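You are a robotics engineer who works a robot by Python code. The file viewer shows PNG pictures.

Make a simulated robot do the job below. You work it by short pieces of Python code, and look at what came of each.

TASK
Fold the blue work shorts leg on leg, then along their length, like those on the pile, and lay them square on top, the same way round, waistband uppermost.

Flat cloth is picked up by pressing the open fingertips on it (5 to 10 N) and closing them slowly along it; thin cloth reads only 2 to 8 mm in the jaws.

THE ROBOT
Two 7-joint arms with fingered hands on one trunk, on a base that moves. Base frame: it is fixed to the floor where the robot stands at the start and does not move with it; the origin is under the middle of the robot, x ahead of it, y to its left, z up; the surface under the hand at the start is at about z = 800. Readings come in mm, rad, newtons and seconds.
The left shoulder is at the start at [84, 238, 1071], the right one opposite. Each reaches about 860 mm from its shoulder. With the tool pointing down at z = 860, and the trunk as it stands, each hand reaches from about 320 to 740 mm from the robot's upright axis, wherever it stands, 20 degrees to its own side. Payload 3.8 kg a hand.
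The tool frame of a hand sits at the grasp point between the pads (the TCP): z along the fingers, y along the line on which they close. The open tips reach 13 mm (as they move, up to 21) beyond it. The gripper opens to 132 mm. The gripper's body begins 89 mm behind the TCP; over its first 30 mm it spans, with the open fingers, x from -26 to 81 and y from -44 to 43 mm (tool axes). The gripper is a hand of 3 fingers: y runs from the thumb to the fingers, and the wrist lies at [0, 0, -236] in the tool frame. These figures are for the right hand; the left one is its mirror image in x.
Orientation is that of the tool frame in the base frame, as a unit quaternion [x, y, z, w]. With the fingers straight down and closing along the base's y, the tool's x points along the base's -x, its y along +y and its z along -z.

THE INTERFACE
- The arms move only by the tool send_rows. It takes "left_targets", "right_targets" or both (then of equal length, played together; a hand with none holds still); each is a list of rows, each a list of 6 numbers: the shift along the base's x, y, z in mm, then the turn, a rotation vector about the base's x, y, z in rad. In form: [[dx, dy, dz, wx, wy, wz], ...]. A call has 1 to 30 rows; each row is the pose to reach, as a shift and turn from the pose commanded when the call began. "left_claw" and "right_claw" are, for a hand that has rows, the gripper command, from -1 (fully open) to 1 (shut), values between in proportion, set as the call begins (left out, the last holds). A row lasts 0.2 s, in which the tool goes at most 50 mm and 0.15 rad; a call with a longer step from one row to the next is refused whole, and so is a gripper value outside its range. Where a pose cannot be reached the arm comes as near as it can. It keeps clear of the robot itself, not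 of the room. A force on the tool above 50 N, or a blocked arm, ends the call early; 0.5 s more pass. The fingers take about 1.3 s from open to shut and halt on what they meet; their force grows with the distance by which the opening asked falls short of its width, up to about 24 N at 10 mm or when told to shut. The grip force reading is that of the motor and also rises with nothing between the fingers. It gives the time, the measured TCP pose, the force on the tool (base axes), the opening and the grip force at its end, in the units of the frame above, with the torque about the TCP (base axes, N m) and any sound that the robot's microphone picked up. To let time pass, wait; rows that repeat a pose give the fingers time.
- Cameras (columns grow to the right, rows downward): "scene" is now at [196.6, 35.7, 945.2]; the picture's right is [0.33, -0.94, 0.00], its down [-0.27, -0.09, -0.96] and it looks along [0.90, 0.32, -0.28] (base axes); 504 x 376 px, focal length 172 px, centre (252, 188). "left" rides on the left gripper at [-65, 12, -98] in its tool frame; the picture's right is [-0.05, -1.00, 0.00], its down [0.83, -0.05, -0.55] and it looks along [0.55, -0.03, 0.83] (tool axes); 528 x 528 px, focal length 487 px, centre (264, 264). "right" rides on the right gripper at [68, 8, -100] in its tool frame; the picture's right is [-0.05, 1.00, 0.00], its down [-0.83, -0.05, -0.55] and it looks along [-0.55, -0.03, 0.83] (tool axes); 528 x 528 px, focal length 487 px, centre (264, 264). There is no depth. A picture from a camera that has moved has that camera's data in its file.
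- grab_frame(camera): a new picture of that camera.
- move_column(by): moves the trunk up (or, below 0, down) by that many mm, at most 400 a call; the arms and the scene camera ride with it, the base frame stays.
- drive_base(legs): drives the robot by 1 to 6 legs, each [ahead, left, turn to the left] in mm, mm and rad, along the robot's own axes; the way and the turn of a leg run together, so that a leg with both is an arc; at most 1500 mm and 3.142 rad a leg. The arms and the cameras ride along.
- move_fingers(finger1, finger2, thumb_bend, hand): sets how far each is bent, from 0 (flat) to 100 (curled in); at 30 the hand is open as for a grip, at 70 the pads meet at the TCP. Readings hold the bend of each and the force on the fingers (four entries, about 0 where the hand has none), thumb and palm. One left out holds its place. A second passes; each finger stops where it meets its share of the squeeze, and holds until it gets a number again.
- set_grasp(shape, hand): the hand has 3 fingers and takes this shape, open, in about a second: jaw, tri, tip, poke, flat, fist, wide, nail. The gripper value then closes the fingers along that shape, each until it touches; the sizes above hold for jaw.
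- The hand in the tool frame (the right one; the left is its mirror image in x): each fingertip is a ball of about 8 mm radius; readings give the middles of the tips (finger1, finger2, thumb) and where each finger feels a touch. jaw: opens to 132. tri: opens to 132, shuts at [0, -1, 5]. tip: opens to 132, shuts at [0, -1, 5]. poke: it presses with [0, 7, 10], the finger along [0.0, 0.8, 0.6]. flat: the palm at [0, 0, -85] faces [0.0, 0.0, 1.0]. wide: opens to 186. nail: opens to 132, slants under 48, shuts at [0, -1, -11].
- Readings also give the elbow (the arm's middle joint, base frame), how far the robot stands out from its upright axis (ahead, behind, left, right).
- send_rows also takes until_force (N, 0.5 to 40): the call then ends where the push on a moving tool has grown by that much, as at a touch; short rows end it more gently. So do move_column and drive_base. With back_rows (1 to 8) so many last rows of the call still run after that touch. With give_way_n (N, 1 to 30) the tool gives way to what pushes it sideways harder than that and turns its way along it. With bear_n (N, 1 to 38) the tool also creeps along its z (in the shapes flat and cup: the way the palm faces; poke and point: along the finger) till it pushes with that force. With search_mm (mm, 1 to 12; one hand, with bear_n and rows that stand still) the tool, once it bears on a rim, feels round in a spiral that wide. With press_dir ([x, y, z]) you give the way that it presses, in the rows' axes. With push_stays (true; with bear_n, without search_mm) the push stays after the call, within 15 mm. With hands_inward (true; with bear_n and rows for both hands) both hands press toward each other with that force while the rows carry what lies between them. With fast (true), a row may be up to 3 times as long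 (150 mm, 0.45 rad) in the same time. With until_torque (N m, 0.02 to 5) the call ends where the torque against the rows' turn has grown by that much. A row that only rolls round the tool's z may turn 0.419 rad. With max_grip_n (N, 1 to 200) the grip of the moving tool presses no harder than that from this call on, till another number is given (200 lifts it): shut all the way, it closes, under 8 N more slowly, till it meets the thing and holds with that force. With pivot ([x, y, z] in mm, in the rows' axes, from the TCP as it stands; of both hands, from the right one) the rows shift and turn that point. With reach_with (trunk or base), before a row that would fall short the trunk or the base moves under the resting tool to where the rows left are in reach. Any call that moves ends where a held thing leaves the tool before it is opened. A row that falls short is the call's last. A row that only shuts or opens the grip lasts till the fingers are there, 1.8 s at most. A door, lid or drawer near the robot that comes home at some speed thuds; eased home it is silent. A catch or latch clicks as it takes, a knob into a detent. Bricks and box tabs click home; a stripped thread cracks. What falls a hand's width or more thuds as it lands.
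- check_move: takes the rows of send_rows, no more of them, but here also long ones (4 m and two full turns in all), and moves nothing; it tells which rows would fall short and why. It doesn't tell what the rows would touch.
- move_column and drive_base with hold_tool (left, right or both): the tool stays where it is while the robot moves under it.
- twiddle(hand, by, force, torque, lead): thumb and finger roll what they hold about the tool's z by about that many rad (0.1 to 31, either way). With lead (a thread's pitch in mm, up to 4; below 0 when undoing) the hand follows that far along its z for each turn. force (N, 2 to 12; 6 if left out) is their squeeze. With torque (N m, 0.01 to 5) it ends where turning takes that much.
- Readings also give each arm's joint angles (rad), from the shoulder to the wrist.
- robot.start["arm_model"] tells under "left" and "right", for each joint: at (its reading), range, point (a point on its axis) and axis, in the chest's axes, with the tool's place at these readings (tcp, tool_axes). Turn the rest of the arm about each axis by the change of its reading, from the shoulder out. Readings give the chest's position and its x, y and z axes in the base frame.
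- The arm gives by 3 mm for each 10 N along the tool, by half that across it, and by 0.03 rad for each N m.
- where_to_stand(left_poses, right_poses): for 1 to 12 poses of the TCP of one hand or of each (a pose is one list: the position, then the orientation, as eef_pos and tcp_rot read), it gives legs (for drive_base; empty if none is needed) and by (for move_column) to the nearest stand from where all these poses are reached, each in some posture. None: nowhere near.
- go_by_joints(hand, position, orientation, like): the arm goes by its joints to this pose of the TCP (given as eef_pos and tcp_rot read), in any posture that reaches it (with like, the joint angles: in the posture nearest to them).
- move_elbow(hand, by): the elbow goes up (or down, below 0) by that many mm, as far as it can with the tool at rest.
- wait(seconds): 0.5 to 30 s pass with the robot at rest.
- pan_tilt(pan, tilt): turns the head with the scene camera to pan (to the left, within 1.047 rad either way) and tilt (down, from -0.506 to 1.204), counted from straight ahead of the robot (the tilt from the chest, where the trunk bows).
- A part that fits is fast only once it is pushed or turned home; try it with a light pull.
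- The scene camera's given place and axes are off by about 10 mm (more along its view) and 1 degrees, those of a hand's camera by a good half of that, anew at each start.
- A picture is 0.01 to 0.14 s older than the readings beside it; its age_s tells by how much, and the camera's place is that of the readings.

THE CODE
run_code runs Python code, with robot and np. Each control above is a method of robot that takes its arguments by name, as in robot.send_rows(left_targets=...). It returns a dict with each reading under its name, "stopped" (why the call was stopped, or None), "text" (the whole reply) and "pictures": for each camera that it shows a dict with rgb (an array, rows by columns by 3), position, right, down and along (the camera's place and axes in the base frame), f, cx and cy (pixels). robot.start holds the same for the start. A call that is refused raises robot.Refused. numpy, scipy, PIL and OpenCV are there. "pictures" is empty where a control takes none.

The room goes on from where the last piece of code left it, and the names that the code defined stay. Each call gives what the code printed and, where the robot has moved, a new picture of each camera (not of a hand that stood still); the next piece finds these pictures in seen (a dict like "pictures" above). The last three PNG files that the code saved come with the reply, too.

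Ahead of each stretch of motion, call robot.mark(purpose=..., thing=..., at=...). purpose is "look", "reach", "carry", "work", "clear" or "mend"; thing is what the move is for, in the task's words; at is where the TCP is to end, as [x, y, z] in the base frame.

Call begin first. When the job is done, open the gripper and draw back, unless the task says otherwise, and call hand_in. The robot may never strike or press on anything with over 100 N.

Request:
begin()

```text
The code runs in /workdir/runs/start0.
time: 0.0
left_eef_pos: [419.8, 379.2, 1024.6]
left_tcp_rot: [0.002, 1.0, 0.001, 0.002]
left_wrist_force: [0.0, 0.0, 0.0]
left_ft_torque: [0.0, 0.0, 0.0]
left_finger_gap: 131.8
left_finger_force: 0.1
left_shape: jaw
left_bend: [30.0, 30.0, 30.0]
left_finger forces: [0.0, 0.0, 0.0, 0.0, 0.0, 0.1]
left_fingertips: [[-11.5, 73.9, 4.9], [12.3, 72.7, 5.3], [-0.5, -75.6, 3.1]]
left_joint angles: [1.424, 1.703, -0.422, 1.897, -1.237, 1.963, -0.864]
left_elbow: [194.9, 535.1, 1138.0]
right_eef_pos: [372.5, -23.8, 1053.4]
right_tcp_rot: [-0.001, 1.0, -0.001, 0.001]
right_wrist_force: [0.0, 0.0, 0.0]
right_ft_torque: [0.0, 0.0, 0.0]
right_finger_gap: 131.8
right_finger_force: 0.0
right_shape: jaw
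right_bend: [30.0, 30.0, 30.0]
right_finger forces: [0.0, 0.0, 0.0, 0.1, 0.1, 0.0]
right_fingertips: [[12.2, 73.7, 5.2], [-12.3, 73.7, 5.9], [-0.2, -74.7, 4.4]]
right_joint angles: [2.161, 0.752, -0.862, 1.902, 1.958, -1.965, 0.183]
right_elbow: [395.3, -295.1, 1165.1]
trunk travel left (down, up): [-375.0, 107.0]
robot x, y, heading: [-2.0, -0.2, 0.002]
stands out: [510.0, 280.0, 600.0, 360.0]
chest position: [41.2, 0.0, 1074.2]
chest axes: [[0.8929, 0.0, -0.4503], [0.0, 1.0, 0.0], [0.4503, 0.0, 0.8929]]
head pan, tilt: [0.337, 0.288]
at 0 s; pictures: scene, right, left
```

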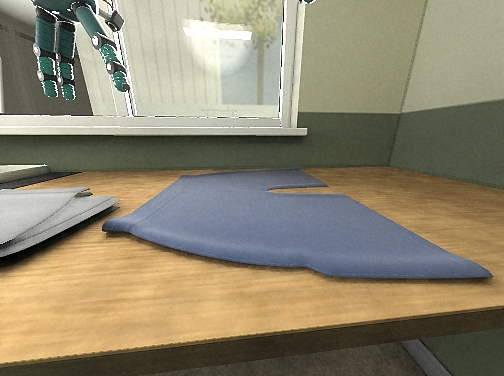

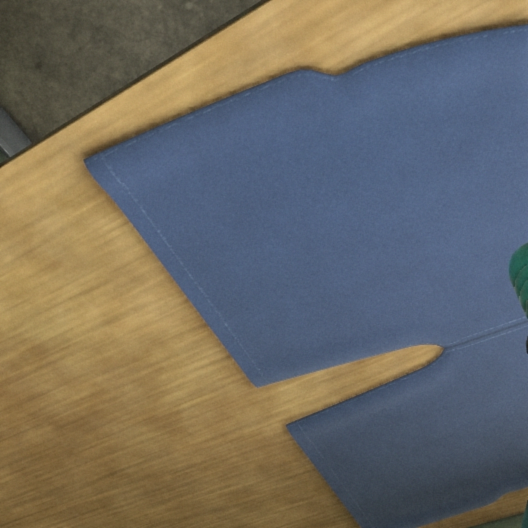

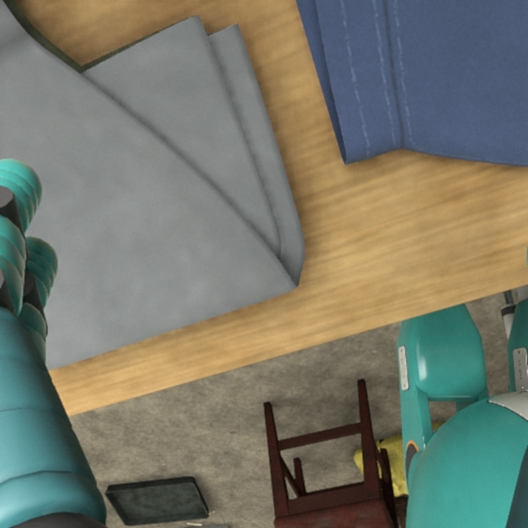

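```python
import numpy as np, cv2
from PIL import Image
S=robot.start
print(S.keys())
for k,p in S['pictures'].items():
    print(k,{a:(np.round(b,3) if a!='rgb' else b.shape) for a,b in p.items()})
def save(p,name,sc=2,crop=None):
    im=p['rgb'] if isinstance(p,dict) else p
    if crop: im=im[crop[1]:crop[3],crop[0]:crop[2]]
    im=cv2.resize(im,None,fx=sc,fy=sc,interpolation=cv2.INTER_CUBIC)
    Image.fromarray(im).save(name)
save(S['pictures']['scene'],'scene.png',3)
print(S['arm_model'])
print(S['text'])
```

```text
dict_keys(['stopped', 'text', 'time', 'left_eef_pos', 'left_tcp_rot', 'left_wrist_force', 'left_ft_torque', 'left_finger_gap', 'left_finger_force', 'left_shape', 'left_bend', 'left_finger forces', 'left_fingertips', 'left_joint angles', 'left_elbow', 'right_eef_pos', 'right_tcp_rot', 'right_wrist_force', 'right_ft_torque', 'right_finger_gap', 'right_finger_force', 'right_shape', 'right_bend', 'right_finger forces', 'right_fingertips', 'right_joint angles', 'right_elbow', 'trunk travel left (down, up)', 'robot x, y, heading', 'stands out', 'chest position', 'chest axes', 'head pan, tilt', 'pictures', 'arm_model'])
scene {'position': array([196.6,  35.7, 945.2]), 'right': array([ 0.331, -0.944,  0.   ]), 'down': array([-0.269, -0.094, -0.959]), 'along': array([ 0.905,  0.317, -0.285]), 'f': np.float64(172.0), 'cx': np.float64(252.0), 'cy': np.float64(188.0), 'age_s': np.float64(0.042), 'rgb': (376, 504, 3)}
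right {'position': array([ 303.9,  -16.1, 1152.9]), 'right': array([0.052, 0.999, 0.002]), 'down': array([ 0.83 , -0.044,  0.557]), 'along': array([ 0.556, -0.026, -0.831]), 'f': np.float64(486.7), 'cx': np.float64(264.0), 'cy': np.float64(264.0), 'age_s': np.float64(0.015), 'rgb': (528, 528, 3)}
left {'position': array([ 484.1,  390.6, 1123.4]), 'right': array([ 0.052, -0.999, -0.004]), 'down': array([-0.834, -0.045,  0.549]), 'along': array([-0.549, -0.025, -0.836]), 'f': np.float64(486.7), 'cx': np.float64(264.0), 'cy': np.float64(264.0), 'age_s': np.float64(0.026), 'rgb': (528, 528, 3)}
{'left': {'at': [1.42384, 1.70396, -0.42272, 1.8977, -1.23831, 1.96315, -0.86464], 'range': [[-1.15192, 2.96706], [-0.40143, 2.56563], [-2.56563, 2.56563], [0.03491, 2.51327], [-2.86234, 2.86234], [-2.00713, 2.00713], [-3.00197, 3.00197]], 'point': [[20.0, 173.9, 0.0], [40.2, 237.8, 16.6], [56.1, 329.6, 42.6], [108.9, 534.5, 126.3], [161.7, 500.8, 203.9], [253.3, 378.9, 336.9], [278.2, 379.0, 287.9]], 'axis': [[0.0, -0.9553, -0.2955], [0.1464, -0.2923, 0.945], [-0.1642, -0.9493, -0.2682], [0.8295, 0.0142, -0.5583], [-0.4528, 0.6024, -0.6574], [0.5798, 0.759, 0.2962], [-0.4528, -0.002, 0.8916]], 'slides': [False, False, False, False, False, False, False], 'tcp': [360.4, 379.3, 126.2], 'tool_axes': [[-0.8916, 0.0029, -0.4528], [0.0017, 1.0, 0.0031], [0.4528, 0.002, -0.8916]]}, 'right': {'at': [2.16124, 0.75189, -0.86307, 1.90241, 1.95756, -1.96594, 0.18396], 'range': [[-1.15192, 2.96706], [-0.40143, 2.56563], [-2.56563, 2.56563], [0.03491, 2.51327], [-2.86234, 2.86234], [-2.00713, 2.00713], [-3.00197, 3.00197]], 'point': [[20.0, -173.9, 0.0], [36.9, -233.5, 30.3], [109.2, -259.6, 89.1], [275.3, -294.7, 240.7], [264.4, -207.4, 287.8], [198.7, -23.7, 341.6], [223.5, -23.8, 292.5]], 'axis':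 [[0.0, -0.9553, 0.2955], [0.5568, -0.2455, -0.7936], [0.7473, -0.2692, 0.6075], [-0.6589, -0.419, 0.6248], [-0.325, 0.9076, 0.2659], [0.8768, 0.1838, 0.4443], [0.4521, -0.0009, -0.892]], 'slides': [False, False, False, False, False, False, False], 'tcp': [305.5, -24.0, 130.8], 'tool_axes': [[-0.892, -0.0009, -0.4521], [-0.0004, 1.0, -0.0012], [0.4521, -0.0009, -0.892]]}}
time: 0.0
left_eef_pos: [419.8, 379.2, 1024.6]
left_tcp_rot: [0.002, 1.0, 0.001, 0.002]
left_wrist_force: [0.0, 0.0, 0.0]
left_ft_torque: [0.0, 0.0, 0.0]
left_finger_gap: 131.8
left_finger_force: 0.1
left_shape: jaw
left_bend: [30.0, 30.0, 30.0]
left_finger forces: [0.0, 0.0, 0.0, 0.0, 0.0, 0.1]
left_fingertips: [[-11.5, 73.9, 4.9], [12.3, 72.7, 5.3], [-0.5, -75.6, 3.1]]
left_joint angles: [1.424, 1.703, -0.422, 1.897, -1.237, 1.963, -0.864]
left_elbow: [194.9, 535.1, 1138.0]
right_eef_pos: [372.5, -23.8, 1053.4]
right_tcp_rot: [-0.001, 1.0, -0.001, 0.001]
right_wrist_force: [0.0, 0.0, 0.0]
right_ft_torque: [0.0, 0.0, 0.0]
right_finger_gap: 131.8
right_finger_force: 0.0
right_shape: jaw
right_bend: [30.0, 30.0, 30.0]
right_finger forces: [0.0, 0.0, 0.0, 0.1, 0.1, 0.0]
right_fingertips: [[12.2, 73.7, 5.2], [-12.3, 73.7, 5.9], [-0.2, -74.7, 4.4]]
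right_joint angles: [2.161, 0.752, -0.862, 1.902, 1.958, -1.965, 0.183]
right_elbow: [395.3, -295.1, 1165.1]
trunk travel left (down, up): [-375.0, 107.0]
robot x, y, heading: [-2.0, -0.2, 0.002]
stands out: [510.0, 280.0, 600.0, 360.0]
chest position: [41.2, 0.0, 1074.2]
chest axes: [[0.8929, 0.0, -0.4503], [0.0, 1.0, 0.0], [0.4503, 0.0, 0.8929]]
head pan, tilt: [0.337, 0.288]
at 0 s; pictures: scene.png
```

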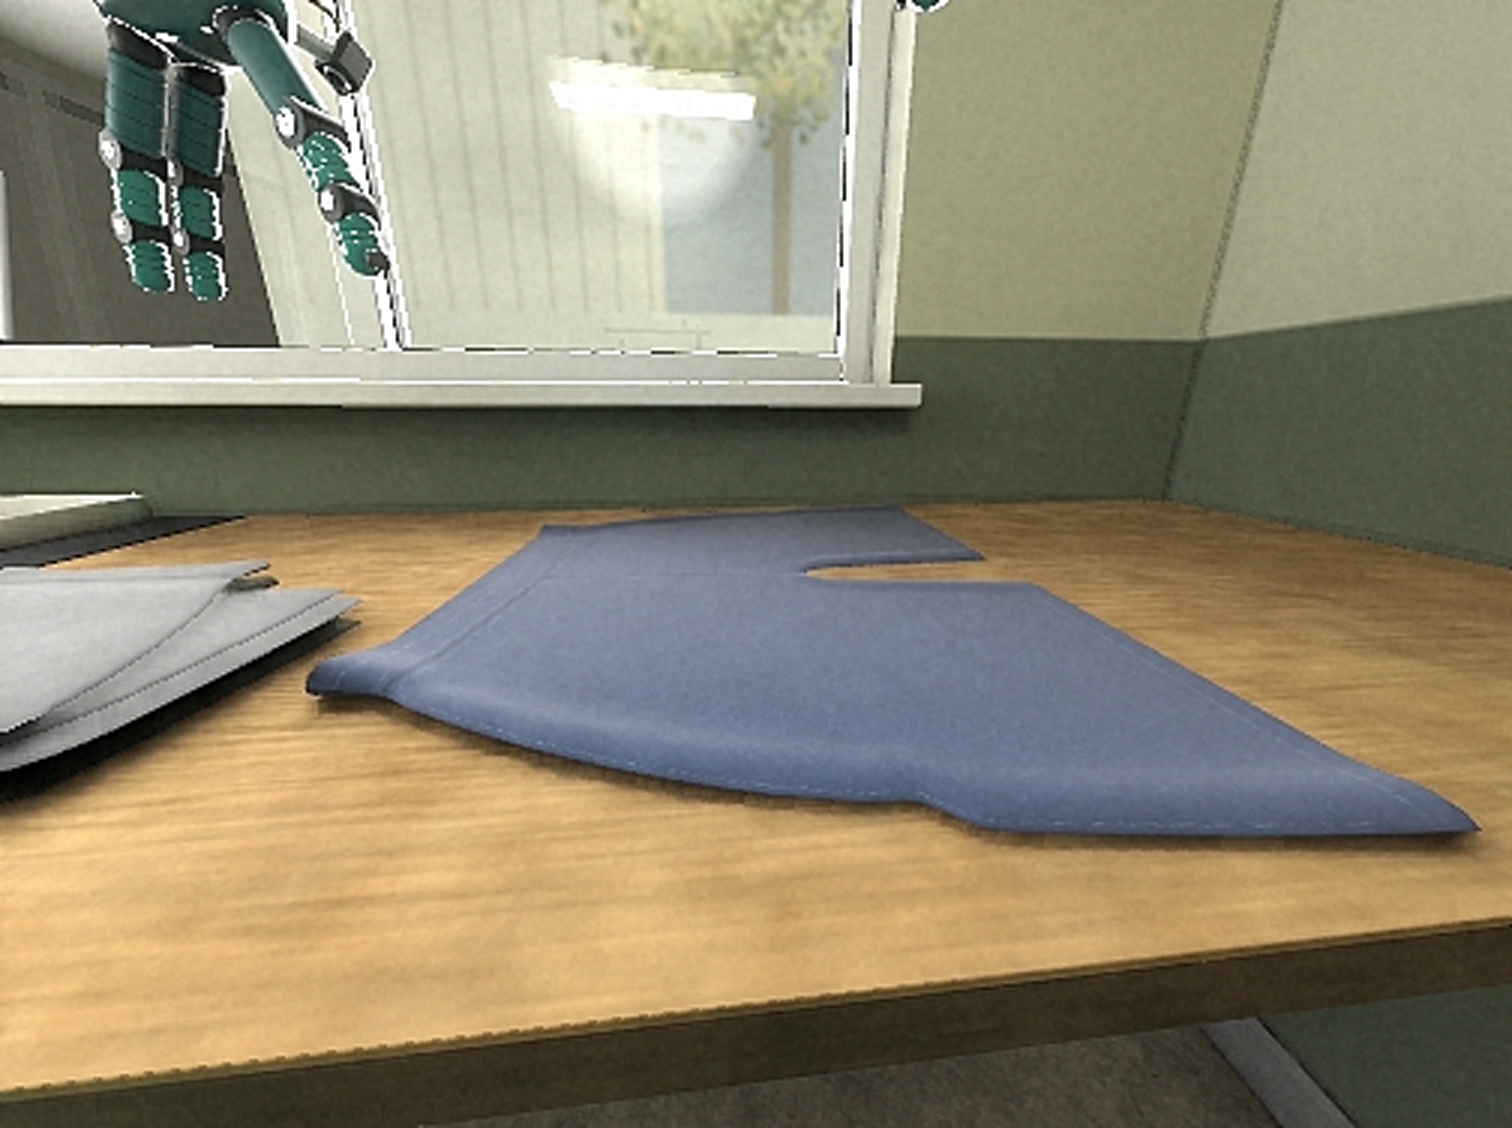

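```python
def ray(p,u,v):
    return np.array(p['along'])+np.array(p['right'])*(u-p['cx'])/p['f']+np.array(p['down'])*(v-p['cy'])/p['f']
def hit(p,u,v,z=800):
    d=ray(p,u,v);o=np.array(p['position']);return o+d*(z-o[2])/d[2]
def proj(p,P):
    d=np.array(P,float)-np.array(p['position']);w=d@np.array(p['along'])
    return np.stack([p['cx']+p['f']*(d@np.array(p['right']))/w,p['cy']+p['f']*(d@np.array(p['down']))/w],-1),w
def top(p,z=800,xr=(150,1000),yr=(-400,900),s=1.0,grid=True):
    xs=np.arange(xr[1],xr[0],-1/s);ys=np.arange(yr[1],yr[0],-1/s)
    X,Y=np.meshgrid(xs,ys,indexing='ij')
    uv,w=proj(p,np.stack([X,Y,np.full_like(X,z)],-1))
    uv[w<=0]=-10
    im=cv2.remap(p['rgb'],uv[...,0].astype(np.float32),uv[...,1].astype(np.float32),cv2.INTER_CUBIC)
    return gridon(im,xr,yr,s) if grid else im
def gridon(im,xr,yr,s,step=100):
    im=im.copy();ov=im.copy()
    for x in range(int(np.ceil(xr[0]/step))*step,int(xr[1]),step):
        r=int((xr[1]-x)*s);cv2.line(ov,(0,r),(im.shape[1],r),(255,255,0),1);cv2.putText(im,str(x),(2,r-2),0,0.45,(255,0,0),1);cv2.putText(ov,str(x),(2,r-2),0,0.45,(255,0,0),1)
    for y in range(int(np.ceil(yr[0]/step))*step,int(yr[1]),step):
        c=int((yr[1]-y)*s);cv2.line(ov,(c,0),(c,im.shape[0]),(255,255,0),1);cv2.putText(im,str(y),(c+2,12),0,0.45,(255,0,0),1);cv2.putText(ov,str(y),(c+2,12),0,0.45,(255,0,0),1)
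    return cv2.addWeighted(im,0.65,ov,0.35,0)
P=S['pictures']
Image.fromarray(top(P['scene'])).save('t_scene.png')
a=top(P['left'],grid=False);b=top(P['right'],grid=False)
Image.fromarray(gridon(np.where(b.sum(-1,keepdims=True)>0,b,a),(150,1000),(-400,900),1)).save('t_hands.png')
```

```text
at 0 s; pictures: t_scene.png, t_hands.png
```

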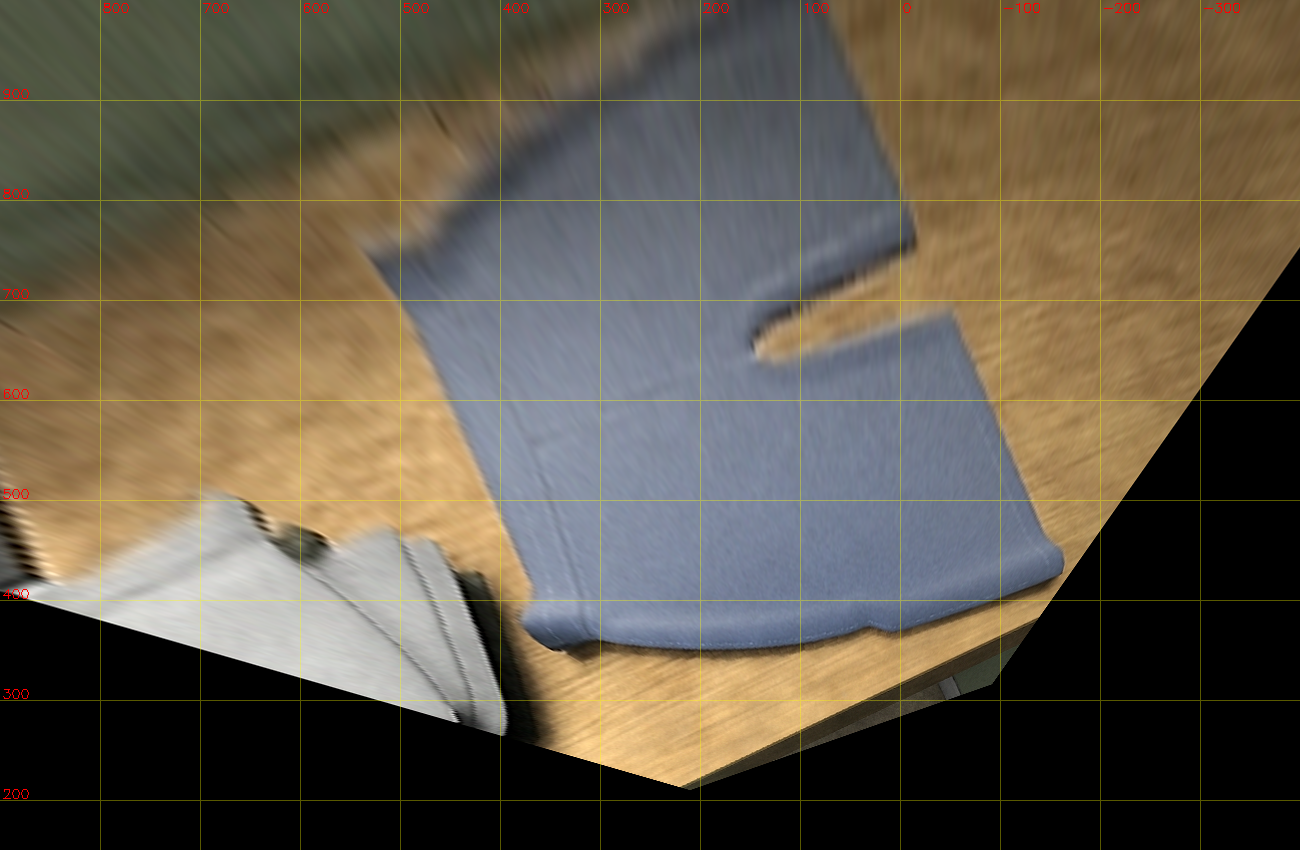

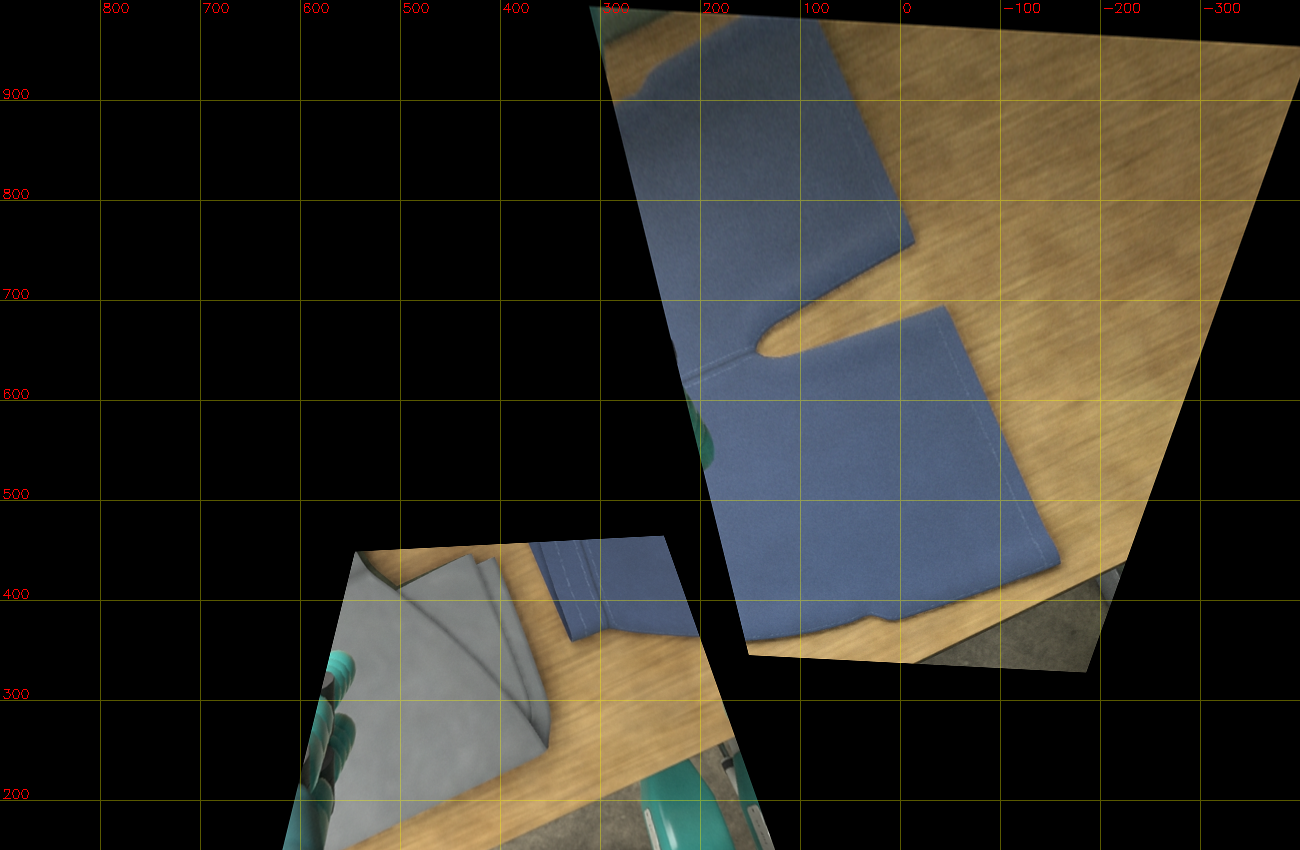

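```python
robot.mark(purpose="look",thing="pile of folded shorts",at=[419.8,379.2,1130])
r=robot.move_column(by=105)
print(r['text'])
r=robot.pan_tilt(pan=1.0,tilt=0.45)
print(r['text'])
p=robot.grab_frame(camera='scene')
print(p.keys())
p=p['pictures']['scene']
save(p,'scene.png',3)
Image.fromarray(top(p,z=815,xr=(0,900),yr=(-100,1200))).save('t_scene.png')
ps1=p
```

```text
time: 2.0
left_eef_pos: [421.5, 379.5, 1126.6]
left_tcp_rot: [0.001, 1.0, 0.002, -0.001]
left_wrist_force: [0.3, -0.2, 0.1]
left_ft_torque: [0.02, 0.05, 0.01]
left_finger_gap: 131.8
left_finger_force: 0.1
left_shape: jaw
left_bend: [30.0, 30.0, 30.0]
left_finger forces: [0.0, 0.1, 0.1, 0.0, 0.0, 0.0]
left_fingertips: [[-11.5, 73.9, 4.9], [12.3, 72.7, 5.3], [-0.5, -75.6, 3.1]]
left_joint angles: [1.286, 1.422, -0.613, 1.703, -1.407, 2.009, -0.935]
left_elbow: [188.0, 514.9, 1233.7]
right_eef_pos: [374.5, -24.4, 1155.6]
right_tcp_rot: [-0.001, 1.0, -0.001, -0.002]
right_wrist_force: [0.2, 0.2, -0.1]
right_ft_torque: [-0.04, 0.04, 0.0]
right_finger_gap: 131.8
right_finger_force: 0.1
right_shape: jaw
right_bend: [30.0, 30.0, 30.0]
right_finger forces: [0.0, 0.0, 0.1, 0.1, 0.0, 0.1]
right_fingertips: [[12.2, 73.7, 5.2], [-12.3, 73.7, 5.9], [-0.2, -74.7, 4.4]]
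right_joint angles: [1.773, 0.628, -0.843, 1.719, 1.813, -2.002, -0.021]
right_elbow: [339.9, -291.0, 1261.9]
trunk travel left (down, up): [-480.0, 2.0]
robot x, y, heading: [-1.9, -0.2, 0.002]
stands out: [510.0, 280.0, 580.0, 360.0]
chest position: [-14.5, 0.3, 1182.1]
chest axes: [[0.9911, -0.0001, -0.1328], [0.0, 1.0, -0.0002], [0.1328, 0.0002, 0.9911]]
head pan, tilt: [0.337, 0.288]
time: 3.3
left_eef_pos: [419.9, 379.6, 1129.4]
left_tcp_rot: [0.002, 1.0, 0.002, 0.002]
left_wrist_force: [-0.1, -0.1, -0.3]
left_ft_torque: [0.01, -0.01, 0.0]
left_finger_gap: 131.8
left_finger_force: 0.1
left_shape: jaw
left_bend: [30.0, 30.0, 30.0]
left_finger forces: [0.1, 0.1, 0.1, 0.0, 0.0, 0.1]
left_fingertips: [[-11.5, 73.9, 4.9], [12.3, 72.7, 5.3], [-0.5, -75.6, 3.1]]
left_joint angles: [1.288, 1.424, -0.611, 1.703, -1.407, 2.009, -0.935]
left_elbow: [187.0, 515.0, 1235.1]
right_eef_pos: [372.7, -24.4, 1157.8]
right_tcp_rot: [-0.001, 1.0, -0.001, 0.001]
right_wrist_force: [-0.1, 0.0, -0.1]
right_ft_torque: [-0.01, -0.02, 0.0]
right_finger_gap: 131.8
right_finger_force: 0.0
right_shape: jaw
right_bend: [30.0, 30.0, 30.0]
right_finger forces: [0.1, 0.0, 0.1, 0.0, 0.1, 0.0]
right_fingertips: [[12.2, 73.7, 5.2], [-12.3, 73.7, 5.9], [-0.2, -74.7, 4.4]]
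right_joint angles: [1.777, 0.63, -0.841, 1.721, 1.815, -2.002, -0.019]
right_elbow: [339.0, -291.0, 1263.9]
trunk travel left (down, up): [-480.0, 2.0]
robot x, y, heading: [-2.0, -0.2, 0.002]
stands out: [510.0, 280.0, 580.0, 360.0]
chest position: [-16.2, 0.1, 1182.0]
chest axes: [[0.9914, 0.0, -0.131], [0.0, 1.0, 0.0], [0.131, 0.0, 0.9914]]
head pan, tilt: [0.798, 0.45]
cut short: leg 1
dict_keys(['stopped', 'text', 'taken', 'pictures'])
at 3 s; pictures: scene, right, left, scene.png, t_scene.png
```

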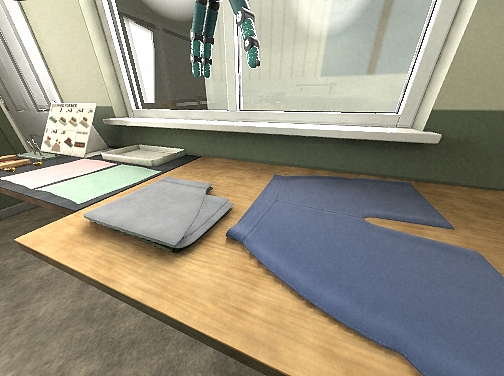

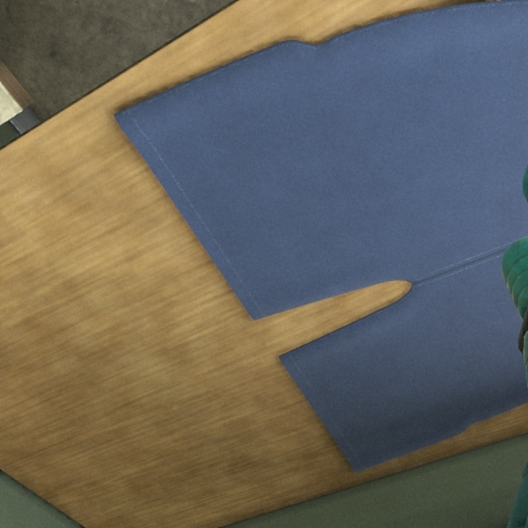

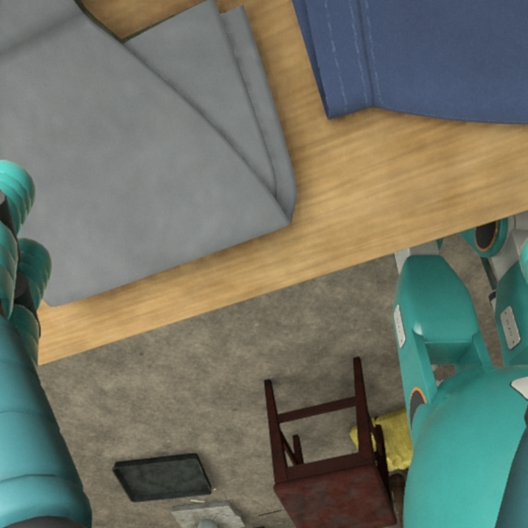

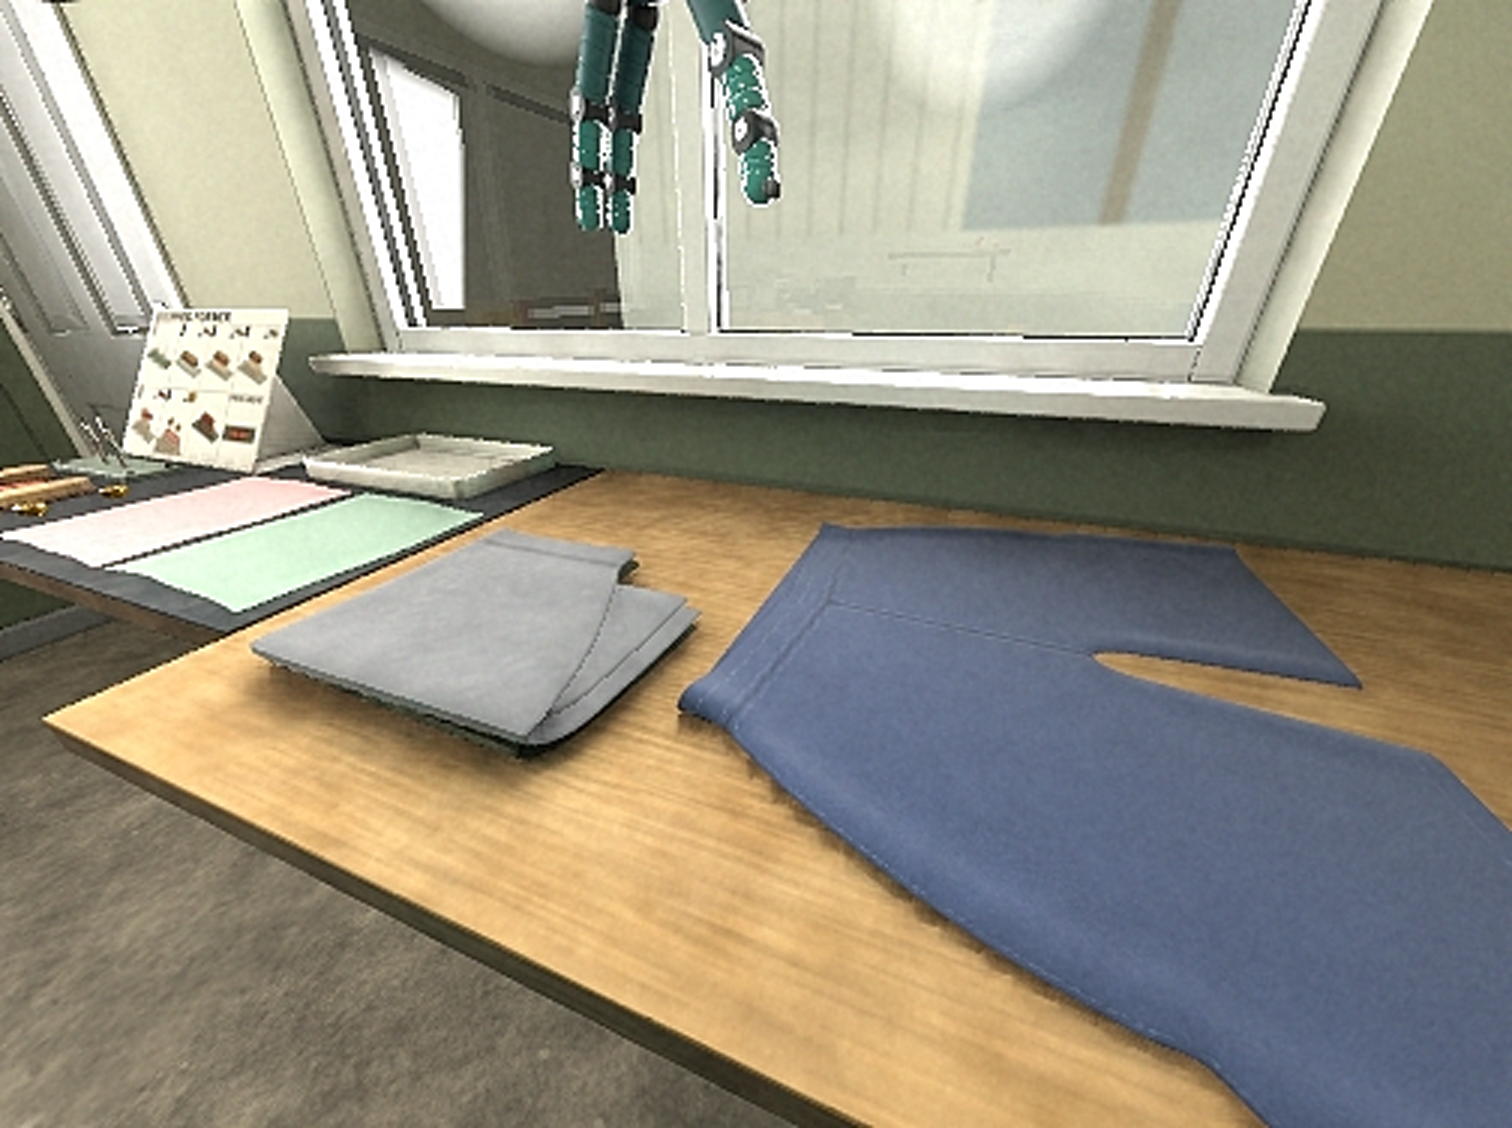

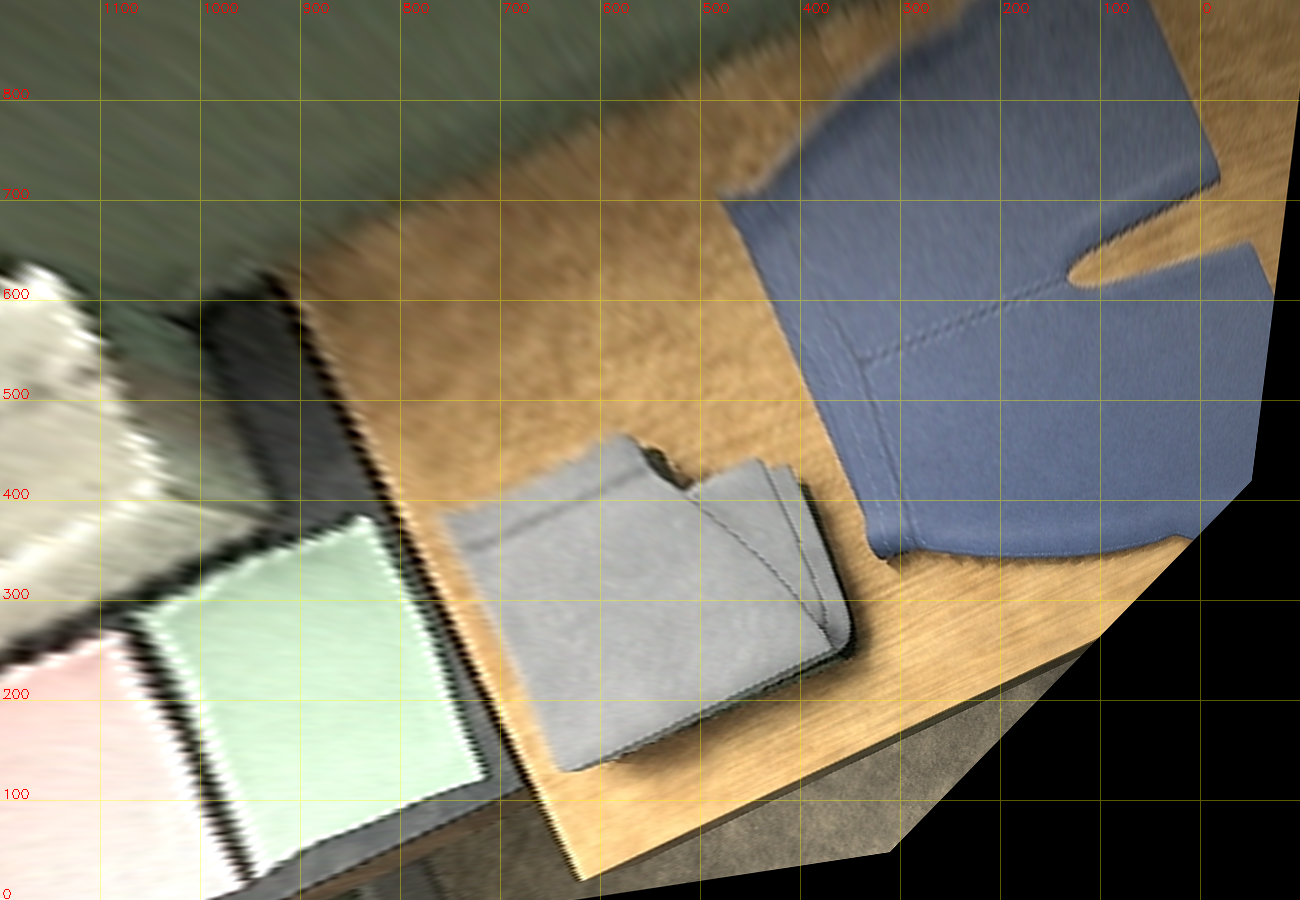

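```python
P0=S['pictures'];P1=dict(seen)
for k,p in P1.items():
    print(k,{a:(np.round(b,3) if a!='rgb' else b.shape) for a,b in p.items()})
def tri(obs):
    A=np.zeros((3,3));b=np.zeros(3)
    for p,u,v in obs:
        d=ray(p,u,v);d/=np.linalg.norm(d);M=np.eye(3)-np.outer(d,d);A+=M;b+=M@np.array(p['position'])
    X=np.linalg.solve(A,b)
    return X,[np.round(proj(p,X)[0]-[u,v],1) for p,u,v in obs]
save(P1['right'],'r.png',2.5);save(P1['left'],'l.png',2.5);save(P1['scene'],'s.png',6,(60,140,300,280))
```

```text
scene {'position': array([ 181.8,   75.5, 1065.8]), 'right': array([ 0.716, -0.698,  0.   ]), 'down': array([-0.304, -0.312, -0.9  ]), 'along': array([ 0.628,  0.645, -0.435]), 'f': np.float64(172.0), 'cx': np.float64(252.0), 'cy': np.float64(188.0), 'age_s': np.float64(0.042), 'rgb': (376, 504, 3)}
right {'position': array([ 304.8,  -14.8, 1257.5]), 'right': array([0.049, 0.999, 0.002]), 'down': array([ 0.829, -0.042,  0.557]), 'along': array([ 0.557, -0.025, -0.83 ]), 'f': np.float64(486.7), 'cx': np.float64(264.0), 'cy': np.float64(264.0), 'age_s': np.float64(0.015), 'rgb': (528, 528, 3)}
left {'position': array([ 484.5,  389. , 1227.8]), 'right': array([ 0.052, -0.999, -0.005]), 'down': array([-0.835, -0.046,  0.549]), 'along': array([-0.548, -0.024, -0.836]), 'f': np.float64(486.7), 'cx': np.float64(264.0), 'cy': np.float64(264.0), 'age_s': np.float64(0.026), 'rgb': (528, 528, 3)}
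at 3 s; pictures: r.png, l.png, s.png
```

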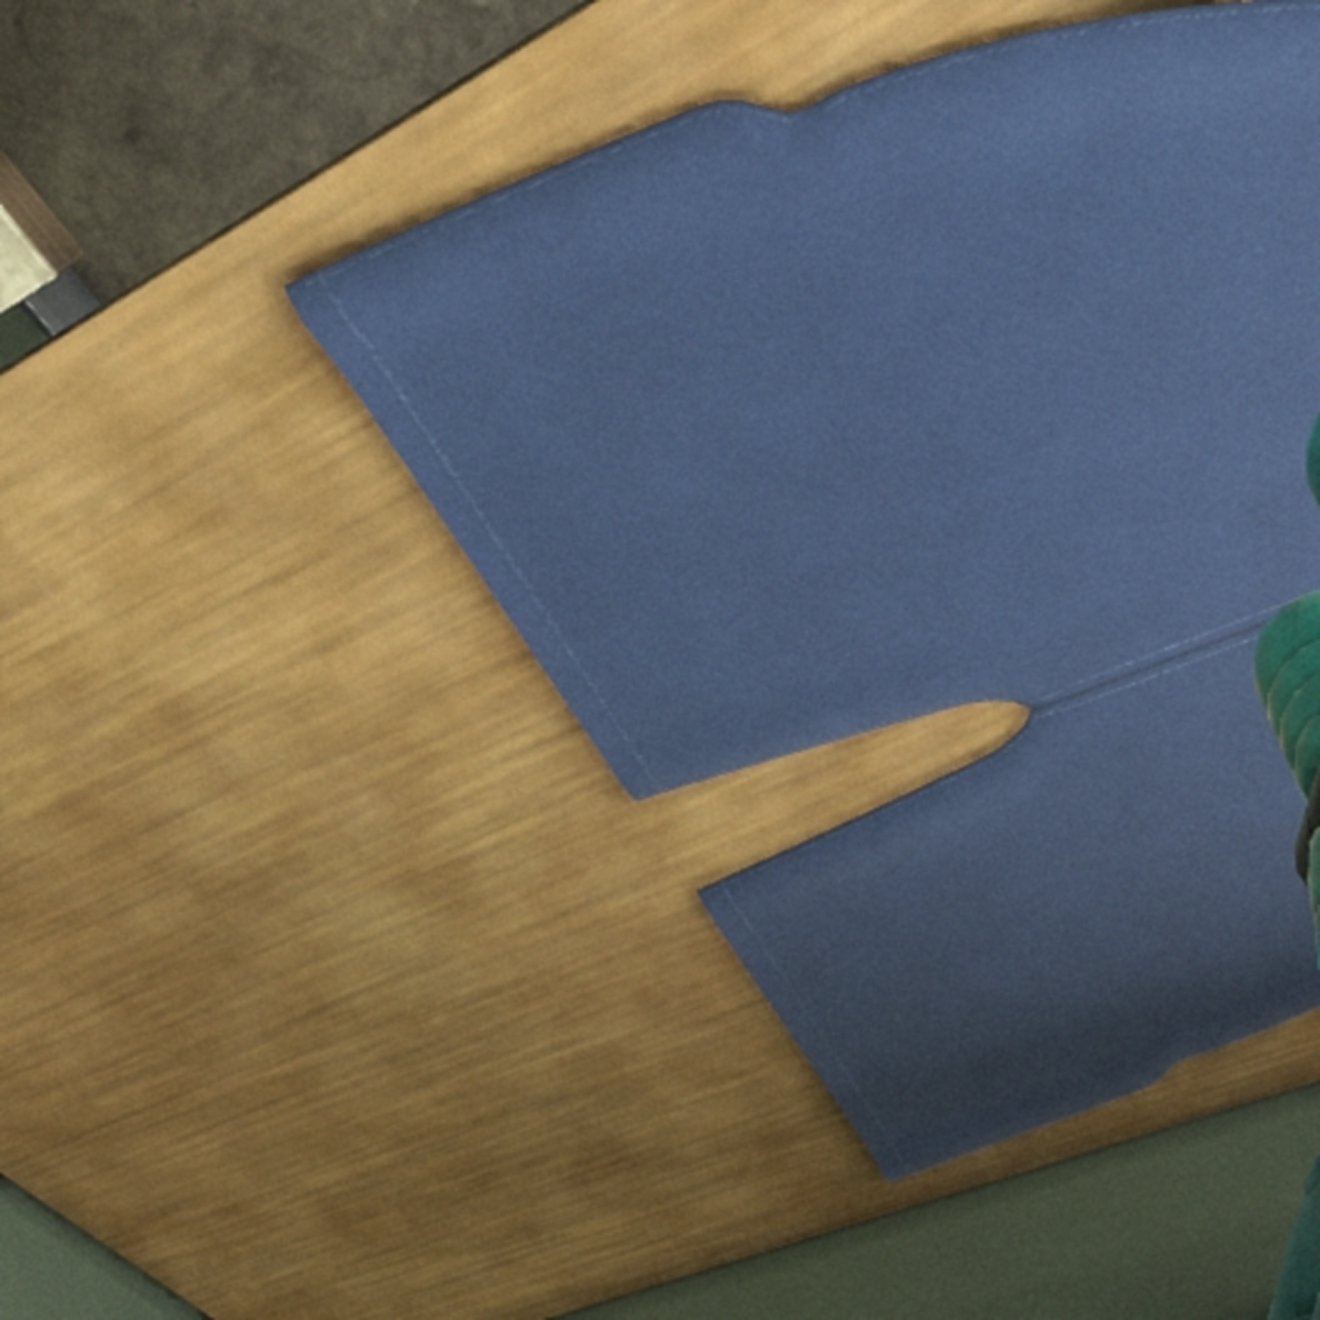

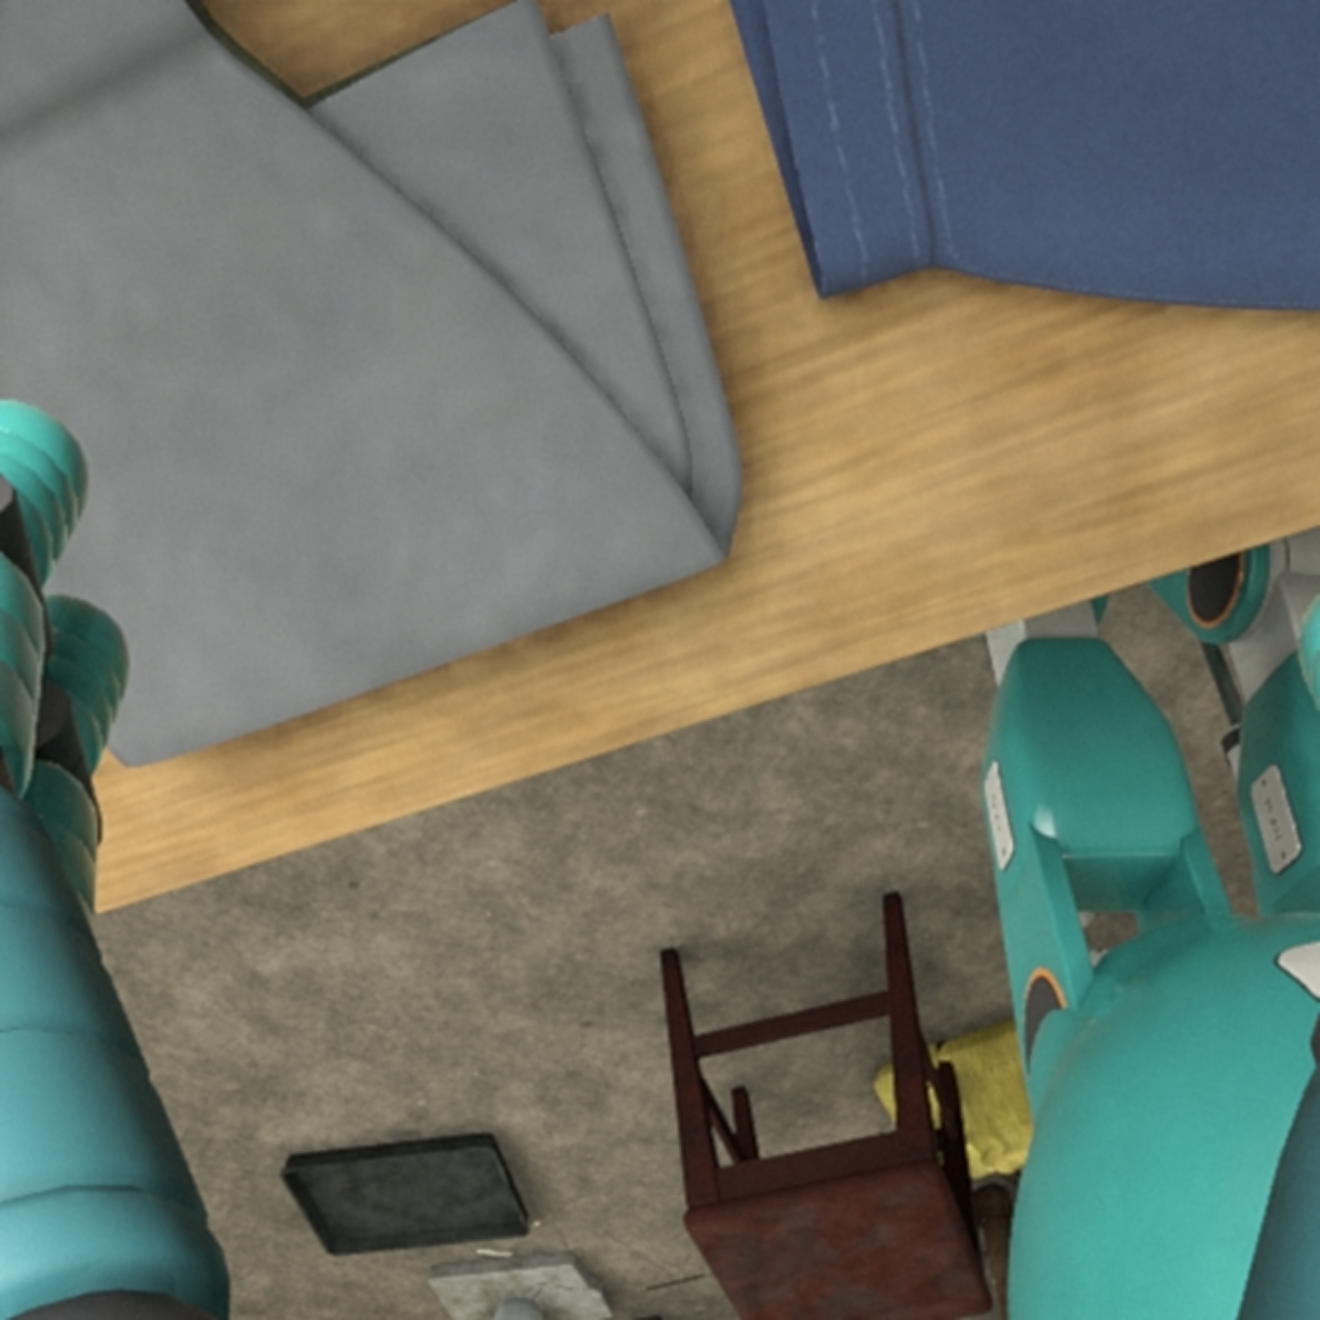

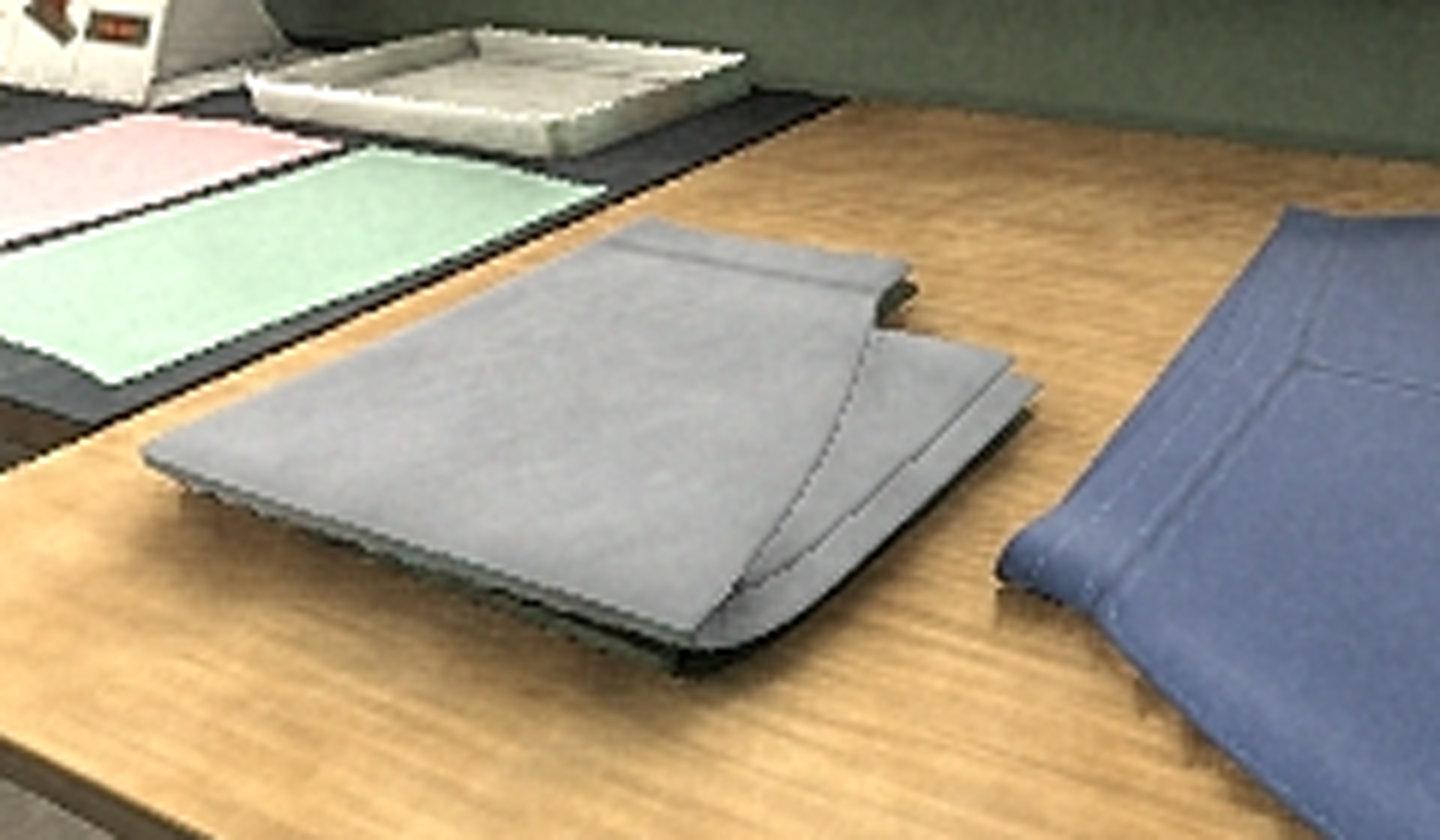

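```python
def px(u,v,sc,x0=0,y0=0): return ((u+0.5)/sc-0.5+x0,(v+0.5)/sc-0.5+y0)
R0,L0,C0=P0['right'],P0['left'],P0['scene'];R1,L1,C1=P1['right'],P1['left'],P1['scene']
e=[hit(R1,*px(0,378,2.5)),hit(R1,*px(600,0,2.5)),hit(L1,*px(100,912,2.5)),hit(L1,*px(1319,526,2.5))]
e=np.array(e);print(e)
k=np.polyfit(e[:,1],e[:,0],1);TH=np.arctan(-k[0]);print(TH,np.degrees(TH))
for a in (e[:2],e[2:]): print(np.degrees(np.arctan(-(a[1,0]-a[0,0])/(a[1,1]-a[0,1]))))
def Rz(t): return np.array([[np.cos(t),-np.sin(t),0],[np.sin(t),np.cos(t),0],[0,0,1]])
def T(X): return np.array(X,float)@Rz(TH)
def B(U): return np.array(U,float)@Rz(TH).T
print('edge',T(e).round())
print('wall',T(hit(R1,*px(560,1319,2.5))).round(),T(hit(R1,*px(1319,1083,2.5))).round(),'side wall',T(hit(R1,*px(0,1178,2.5))).round())
pts={'hemNO':[(R0,84,159),(R1,*px(286,287,2.5)),(C0,*px(1481,828,3))],
'hemNI':[(R0,258,386),(R1,*px(638,799,2.5)),(C0,*px(1036,584,3)),(C1,*px(1430,754,3))],
'hemFI':[(R0,286,425),(R1,*px(698,891,2.5)),(C0,*px(985,559,3)),(C1,*px(1362,687,3))],
'hemFO':[(R1,*px(890,1181,2.5)),(C0,*px(899,506,3)),(C1,*px(1235,548,3))],
'crotch':[(R0,444,350),(R1,*px(1031,711,2.5)),(C0,*px(803,571,3)),(C1,*px(1094,656,3))],
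'wN':[(L0,345,164),(L1,*px(822,297,2.5)),(C0,*px(306,688,3)),(C1,*px(1000,575,6,60,140))],
'wF':[(C0,*px(543,526,3)),(C1,*px(1287,208,6,60,140))],
'pileNR':[(L0,298,287),(L1,*px(726,560,2.5)),(C1,*px(695,632,6,60,140))],
'pileNL':[(L1,*px(125,767,2.5)),(C1,*px(143,455,6,60,140))],
'pilehem1':[(L0,198,15),(C0,*px(342,590,3)),(C1,*px(1015,357,6,60,140))],
'pilehem2':[(L0,238,24),(L1,*px(608,14,2.5)),(C0,*px(360,599,3)),(C1,*px(1043,384,6,60,140))],
'pileWR':[(C0,*px(268,563,3)),(C1,*px(912,263,6,60,140))],
'sillTop':[(C0,*px(921,385,3)),(C1,*px(1325,405,3))],
'sillBot':[(C0,*px(921,406,3)),(C1,*px(1317,430,3))]}
for n,o in pts.items():
    X,res=tri(o);print(n,T(X).round(),res, [T(hit(p,u,v,808)).round()[:2].tolist() for p,u,v in o])
```

```text
[[ 465.39349755 -280.33498966  800.        ]
 [ 346.81278148  -35.8758625   800.        ]
 [  42.15941563  642.354738    800.        ]
 [ 280.89967726  122.93117175  800.        ]]
0.4283250028316416 24.5412149221821
25.87680801453596
24.684712863637113
edge [[ 307. -448.  800.]
 [ 301. -177.  800.]
 [ 305.  567.  800.]
 [ 307.   -5.  800.]]
wall [1012. -603.  800.] [991. -73. 800.] side wall [ 702. -832.  800.]
hemNO [ 329. -330.  796.] [array([-3.8, -2.2]), array([-1.5, -0.7]), array([-6.8, -2.4])] [[330.0, -322.0], [329.0, -324.0], [315.0, -310.0]]
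hemNI [ 606. -330.  801.] [array([-7.3, -2.3]), array([-4.3, -1.8]), array([-2.1, -1.1]), array([-5.5, -3.1])] [[606.0, -322.0], [606.0, -324.0], [577.0, -317.0], [588.0, -326.0]]
hemFI [ 677. -329.  802.] [array([-3.7, -1.6]), array([-1.2, -0.8]), array([ 0.7, -0.4]), array([-4.3, -2. ])] [[675.0, -323.0], [674.0, -326.0], [654.0, -314.0], [661.0, -327.0]]
hemFO [ 942. -334.  811.] [array([-4.1, -1.1]), array([ 0.3, -0.6]), array([-2.6, -0.4])] [[953.0, -331.0], [948.0, -334.0], [952.0, -346.0]]
crotch [ 646. -139.  803.] [array([-1.9, -2.3]), array([ 0.5, -0.3]), array([ 2.1, -0.1]), array([-2.6, -1.6])] [[645.0, -138.0], [642.0, -140.0], [631.0, -131.0], [632.0, -142.0]]
wN [460. 155. 803.] [array([-4.9,  7.5]), array([-4.8,  7.2]), array([9.1, 0.3]), array([ 1.1, -1. ])] [[466.0, 150.0], [466.0, 149.0], [452.0, 162.0], [451.0, 152.0]]
wF [821. 146. 816.] [array([ 1.3, -0.7]), array([-1.2,  0.5])] [[849.0, 160.0], [848.0, 148.0]]
pileNR [383. 217. 817.] [array([-3.6,  4.6]), array([-2.3,  3.6]), array([4.6, 0.9])] [[380.0, 214.0], [381.0, 215.0], [388.0, 235.0]]
pileNL [378. 498. 817.] [array([-3.1,  7.8]), array([4.4, 1.4])] [[381.0, 496.0], [384.0, 534.0]]
pilehem1 [580. 212. 819.] [array([-11.1,  18.1]), array([ 5.4, -0.1]), array([0.7, 0. ])] [[585.0, 204.0], [614.0, 247.0], [596.0, 224.0]]
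pilehem2 [569. 190. 815.] [array([-8.1, 11.9]), array([-6. ,  9.6]), array([ 7.2, -0.2]), array([ 1.2, -0.2])] [[572.0, 184.0], [573.0, 184.0], [590.0, 219.0], [578.0, 199.0]]
pileWR [639. 314. 826.] [array([ 1.4, -0.5]), array([-0.8,  0.3])] [[702.0, 369.0], [676.0, 337.0]]
sillTop [ 911. -343.  982.] [array([ 1.3, -0.6]), array([-2.5,  0.5])] [[-2635.0, 1090.0], [2447.0, -1083.0]]
sillBot [ 923. -351.  955.] [array([ 1.4, -0.6]), array([-2.7,  0.5])] [[-12819.0, 5237.0], [1923.0, -840.0]]
at 3 s; pictures: none, as the robot has not moved
```

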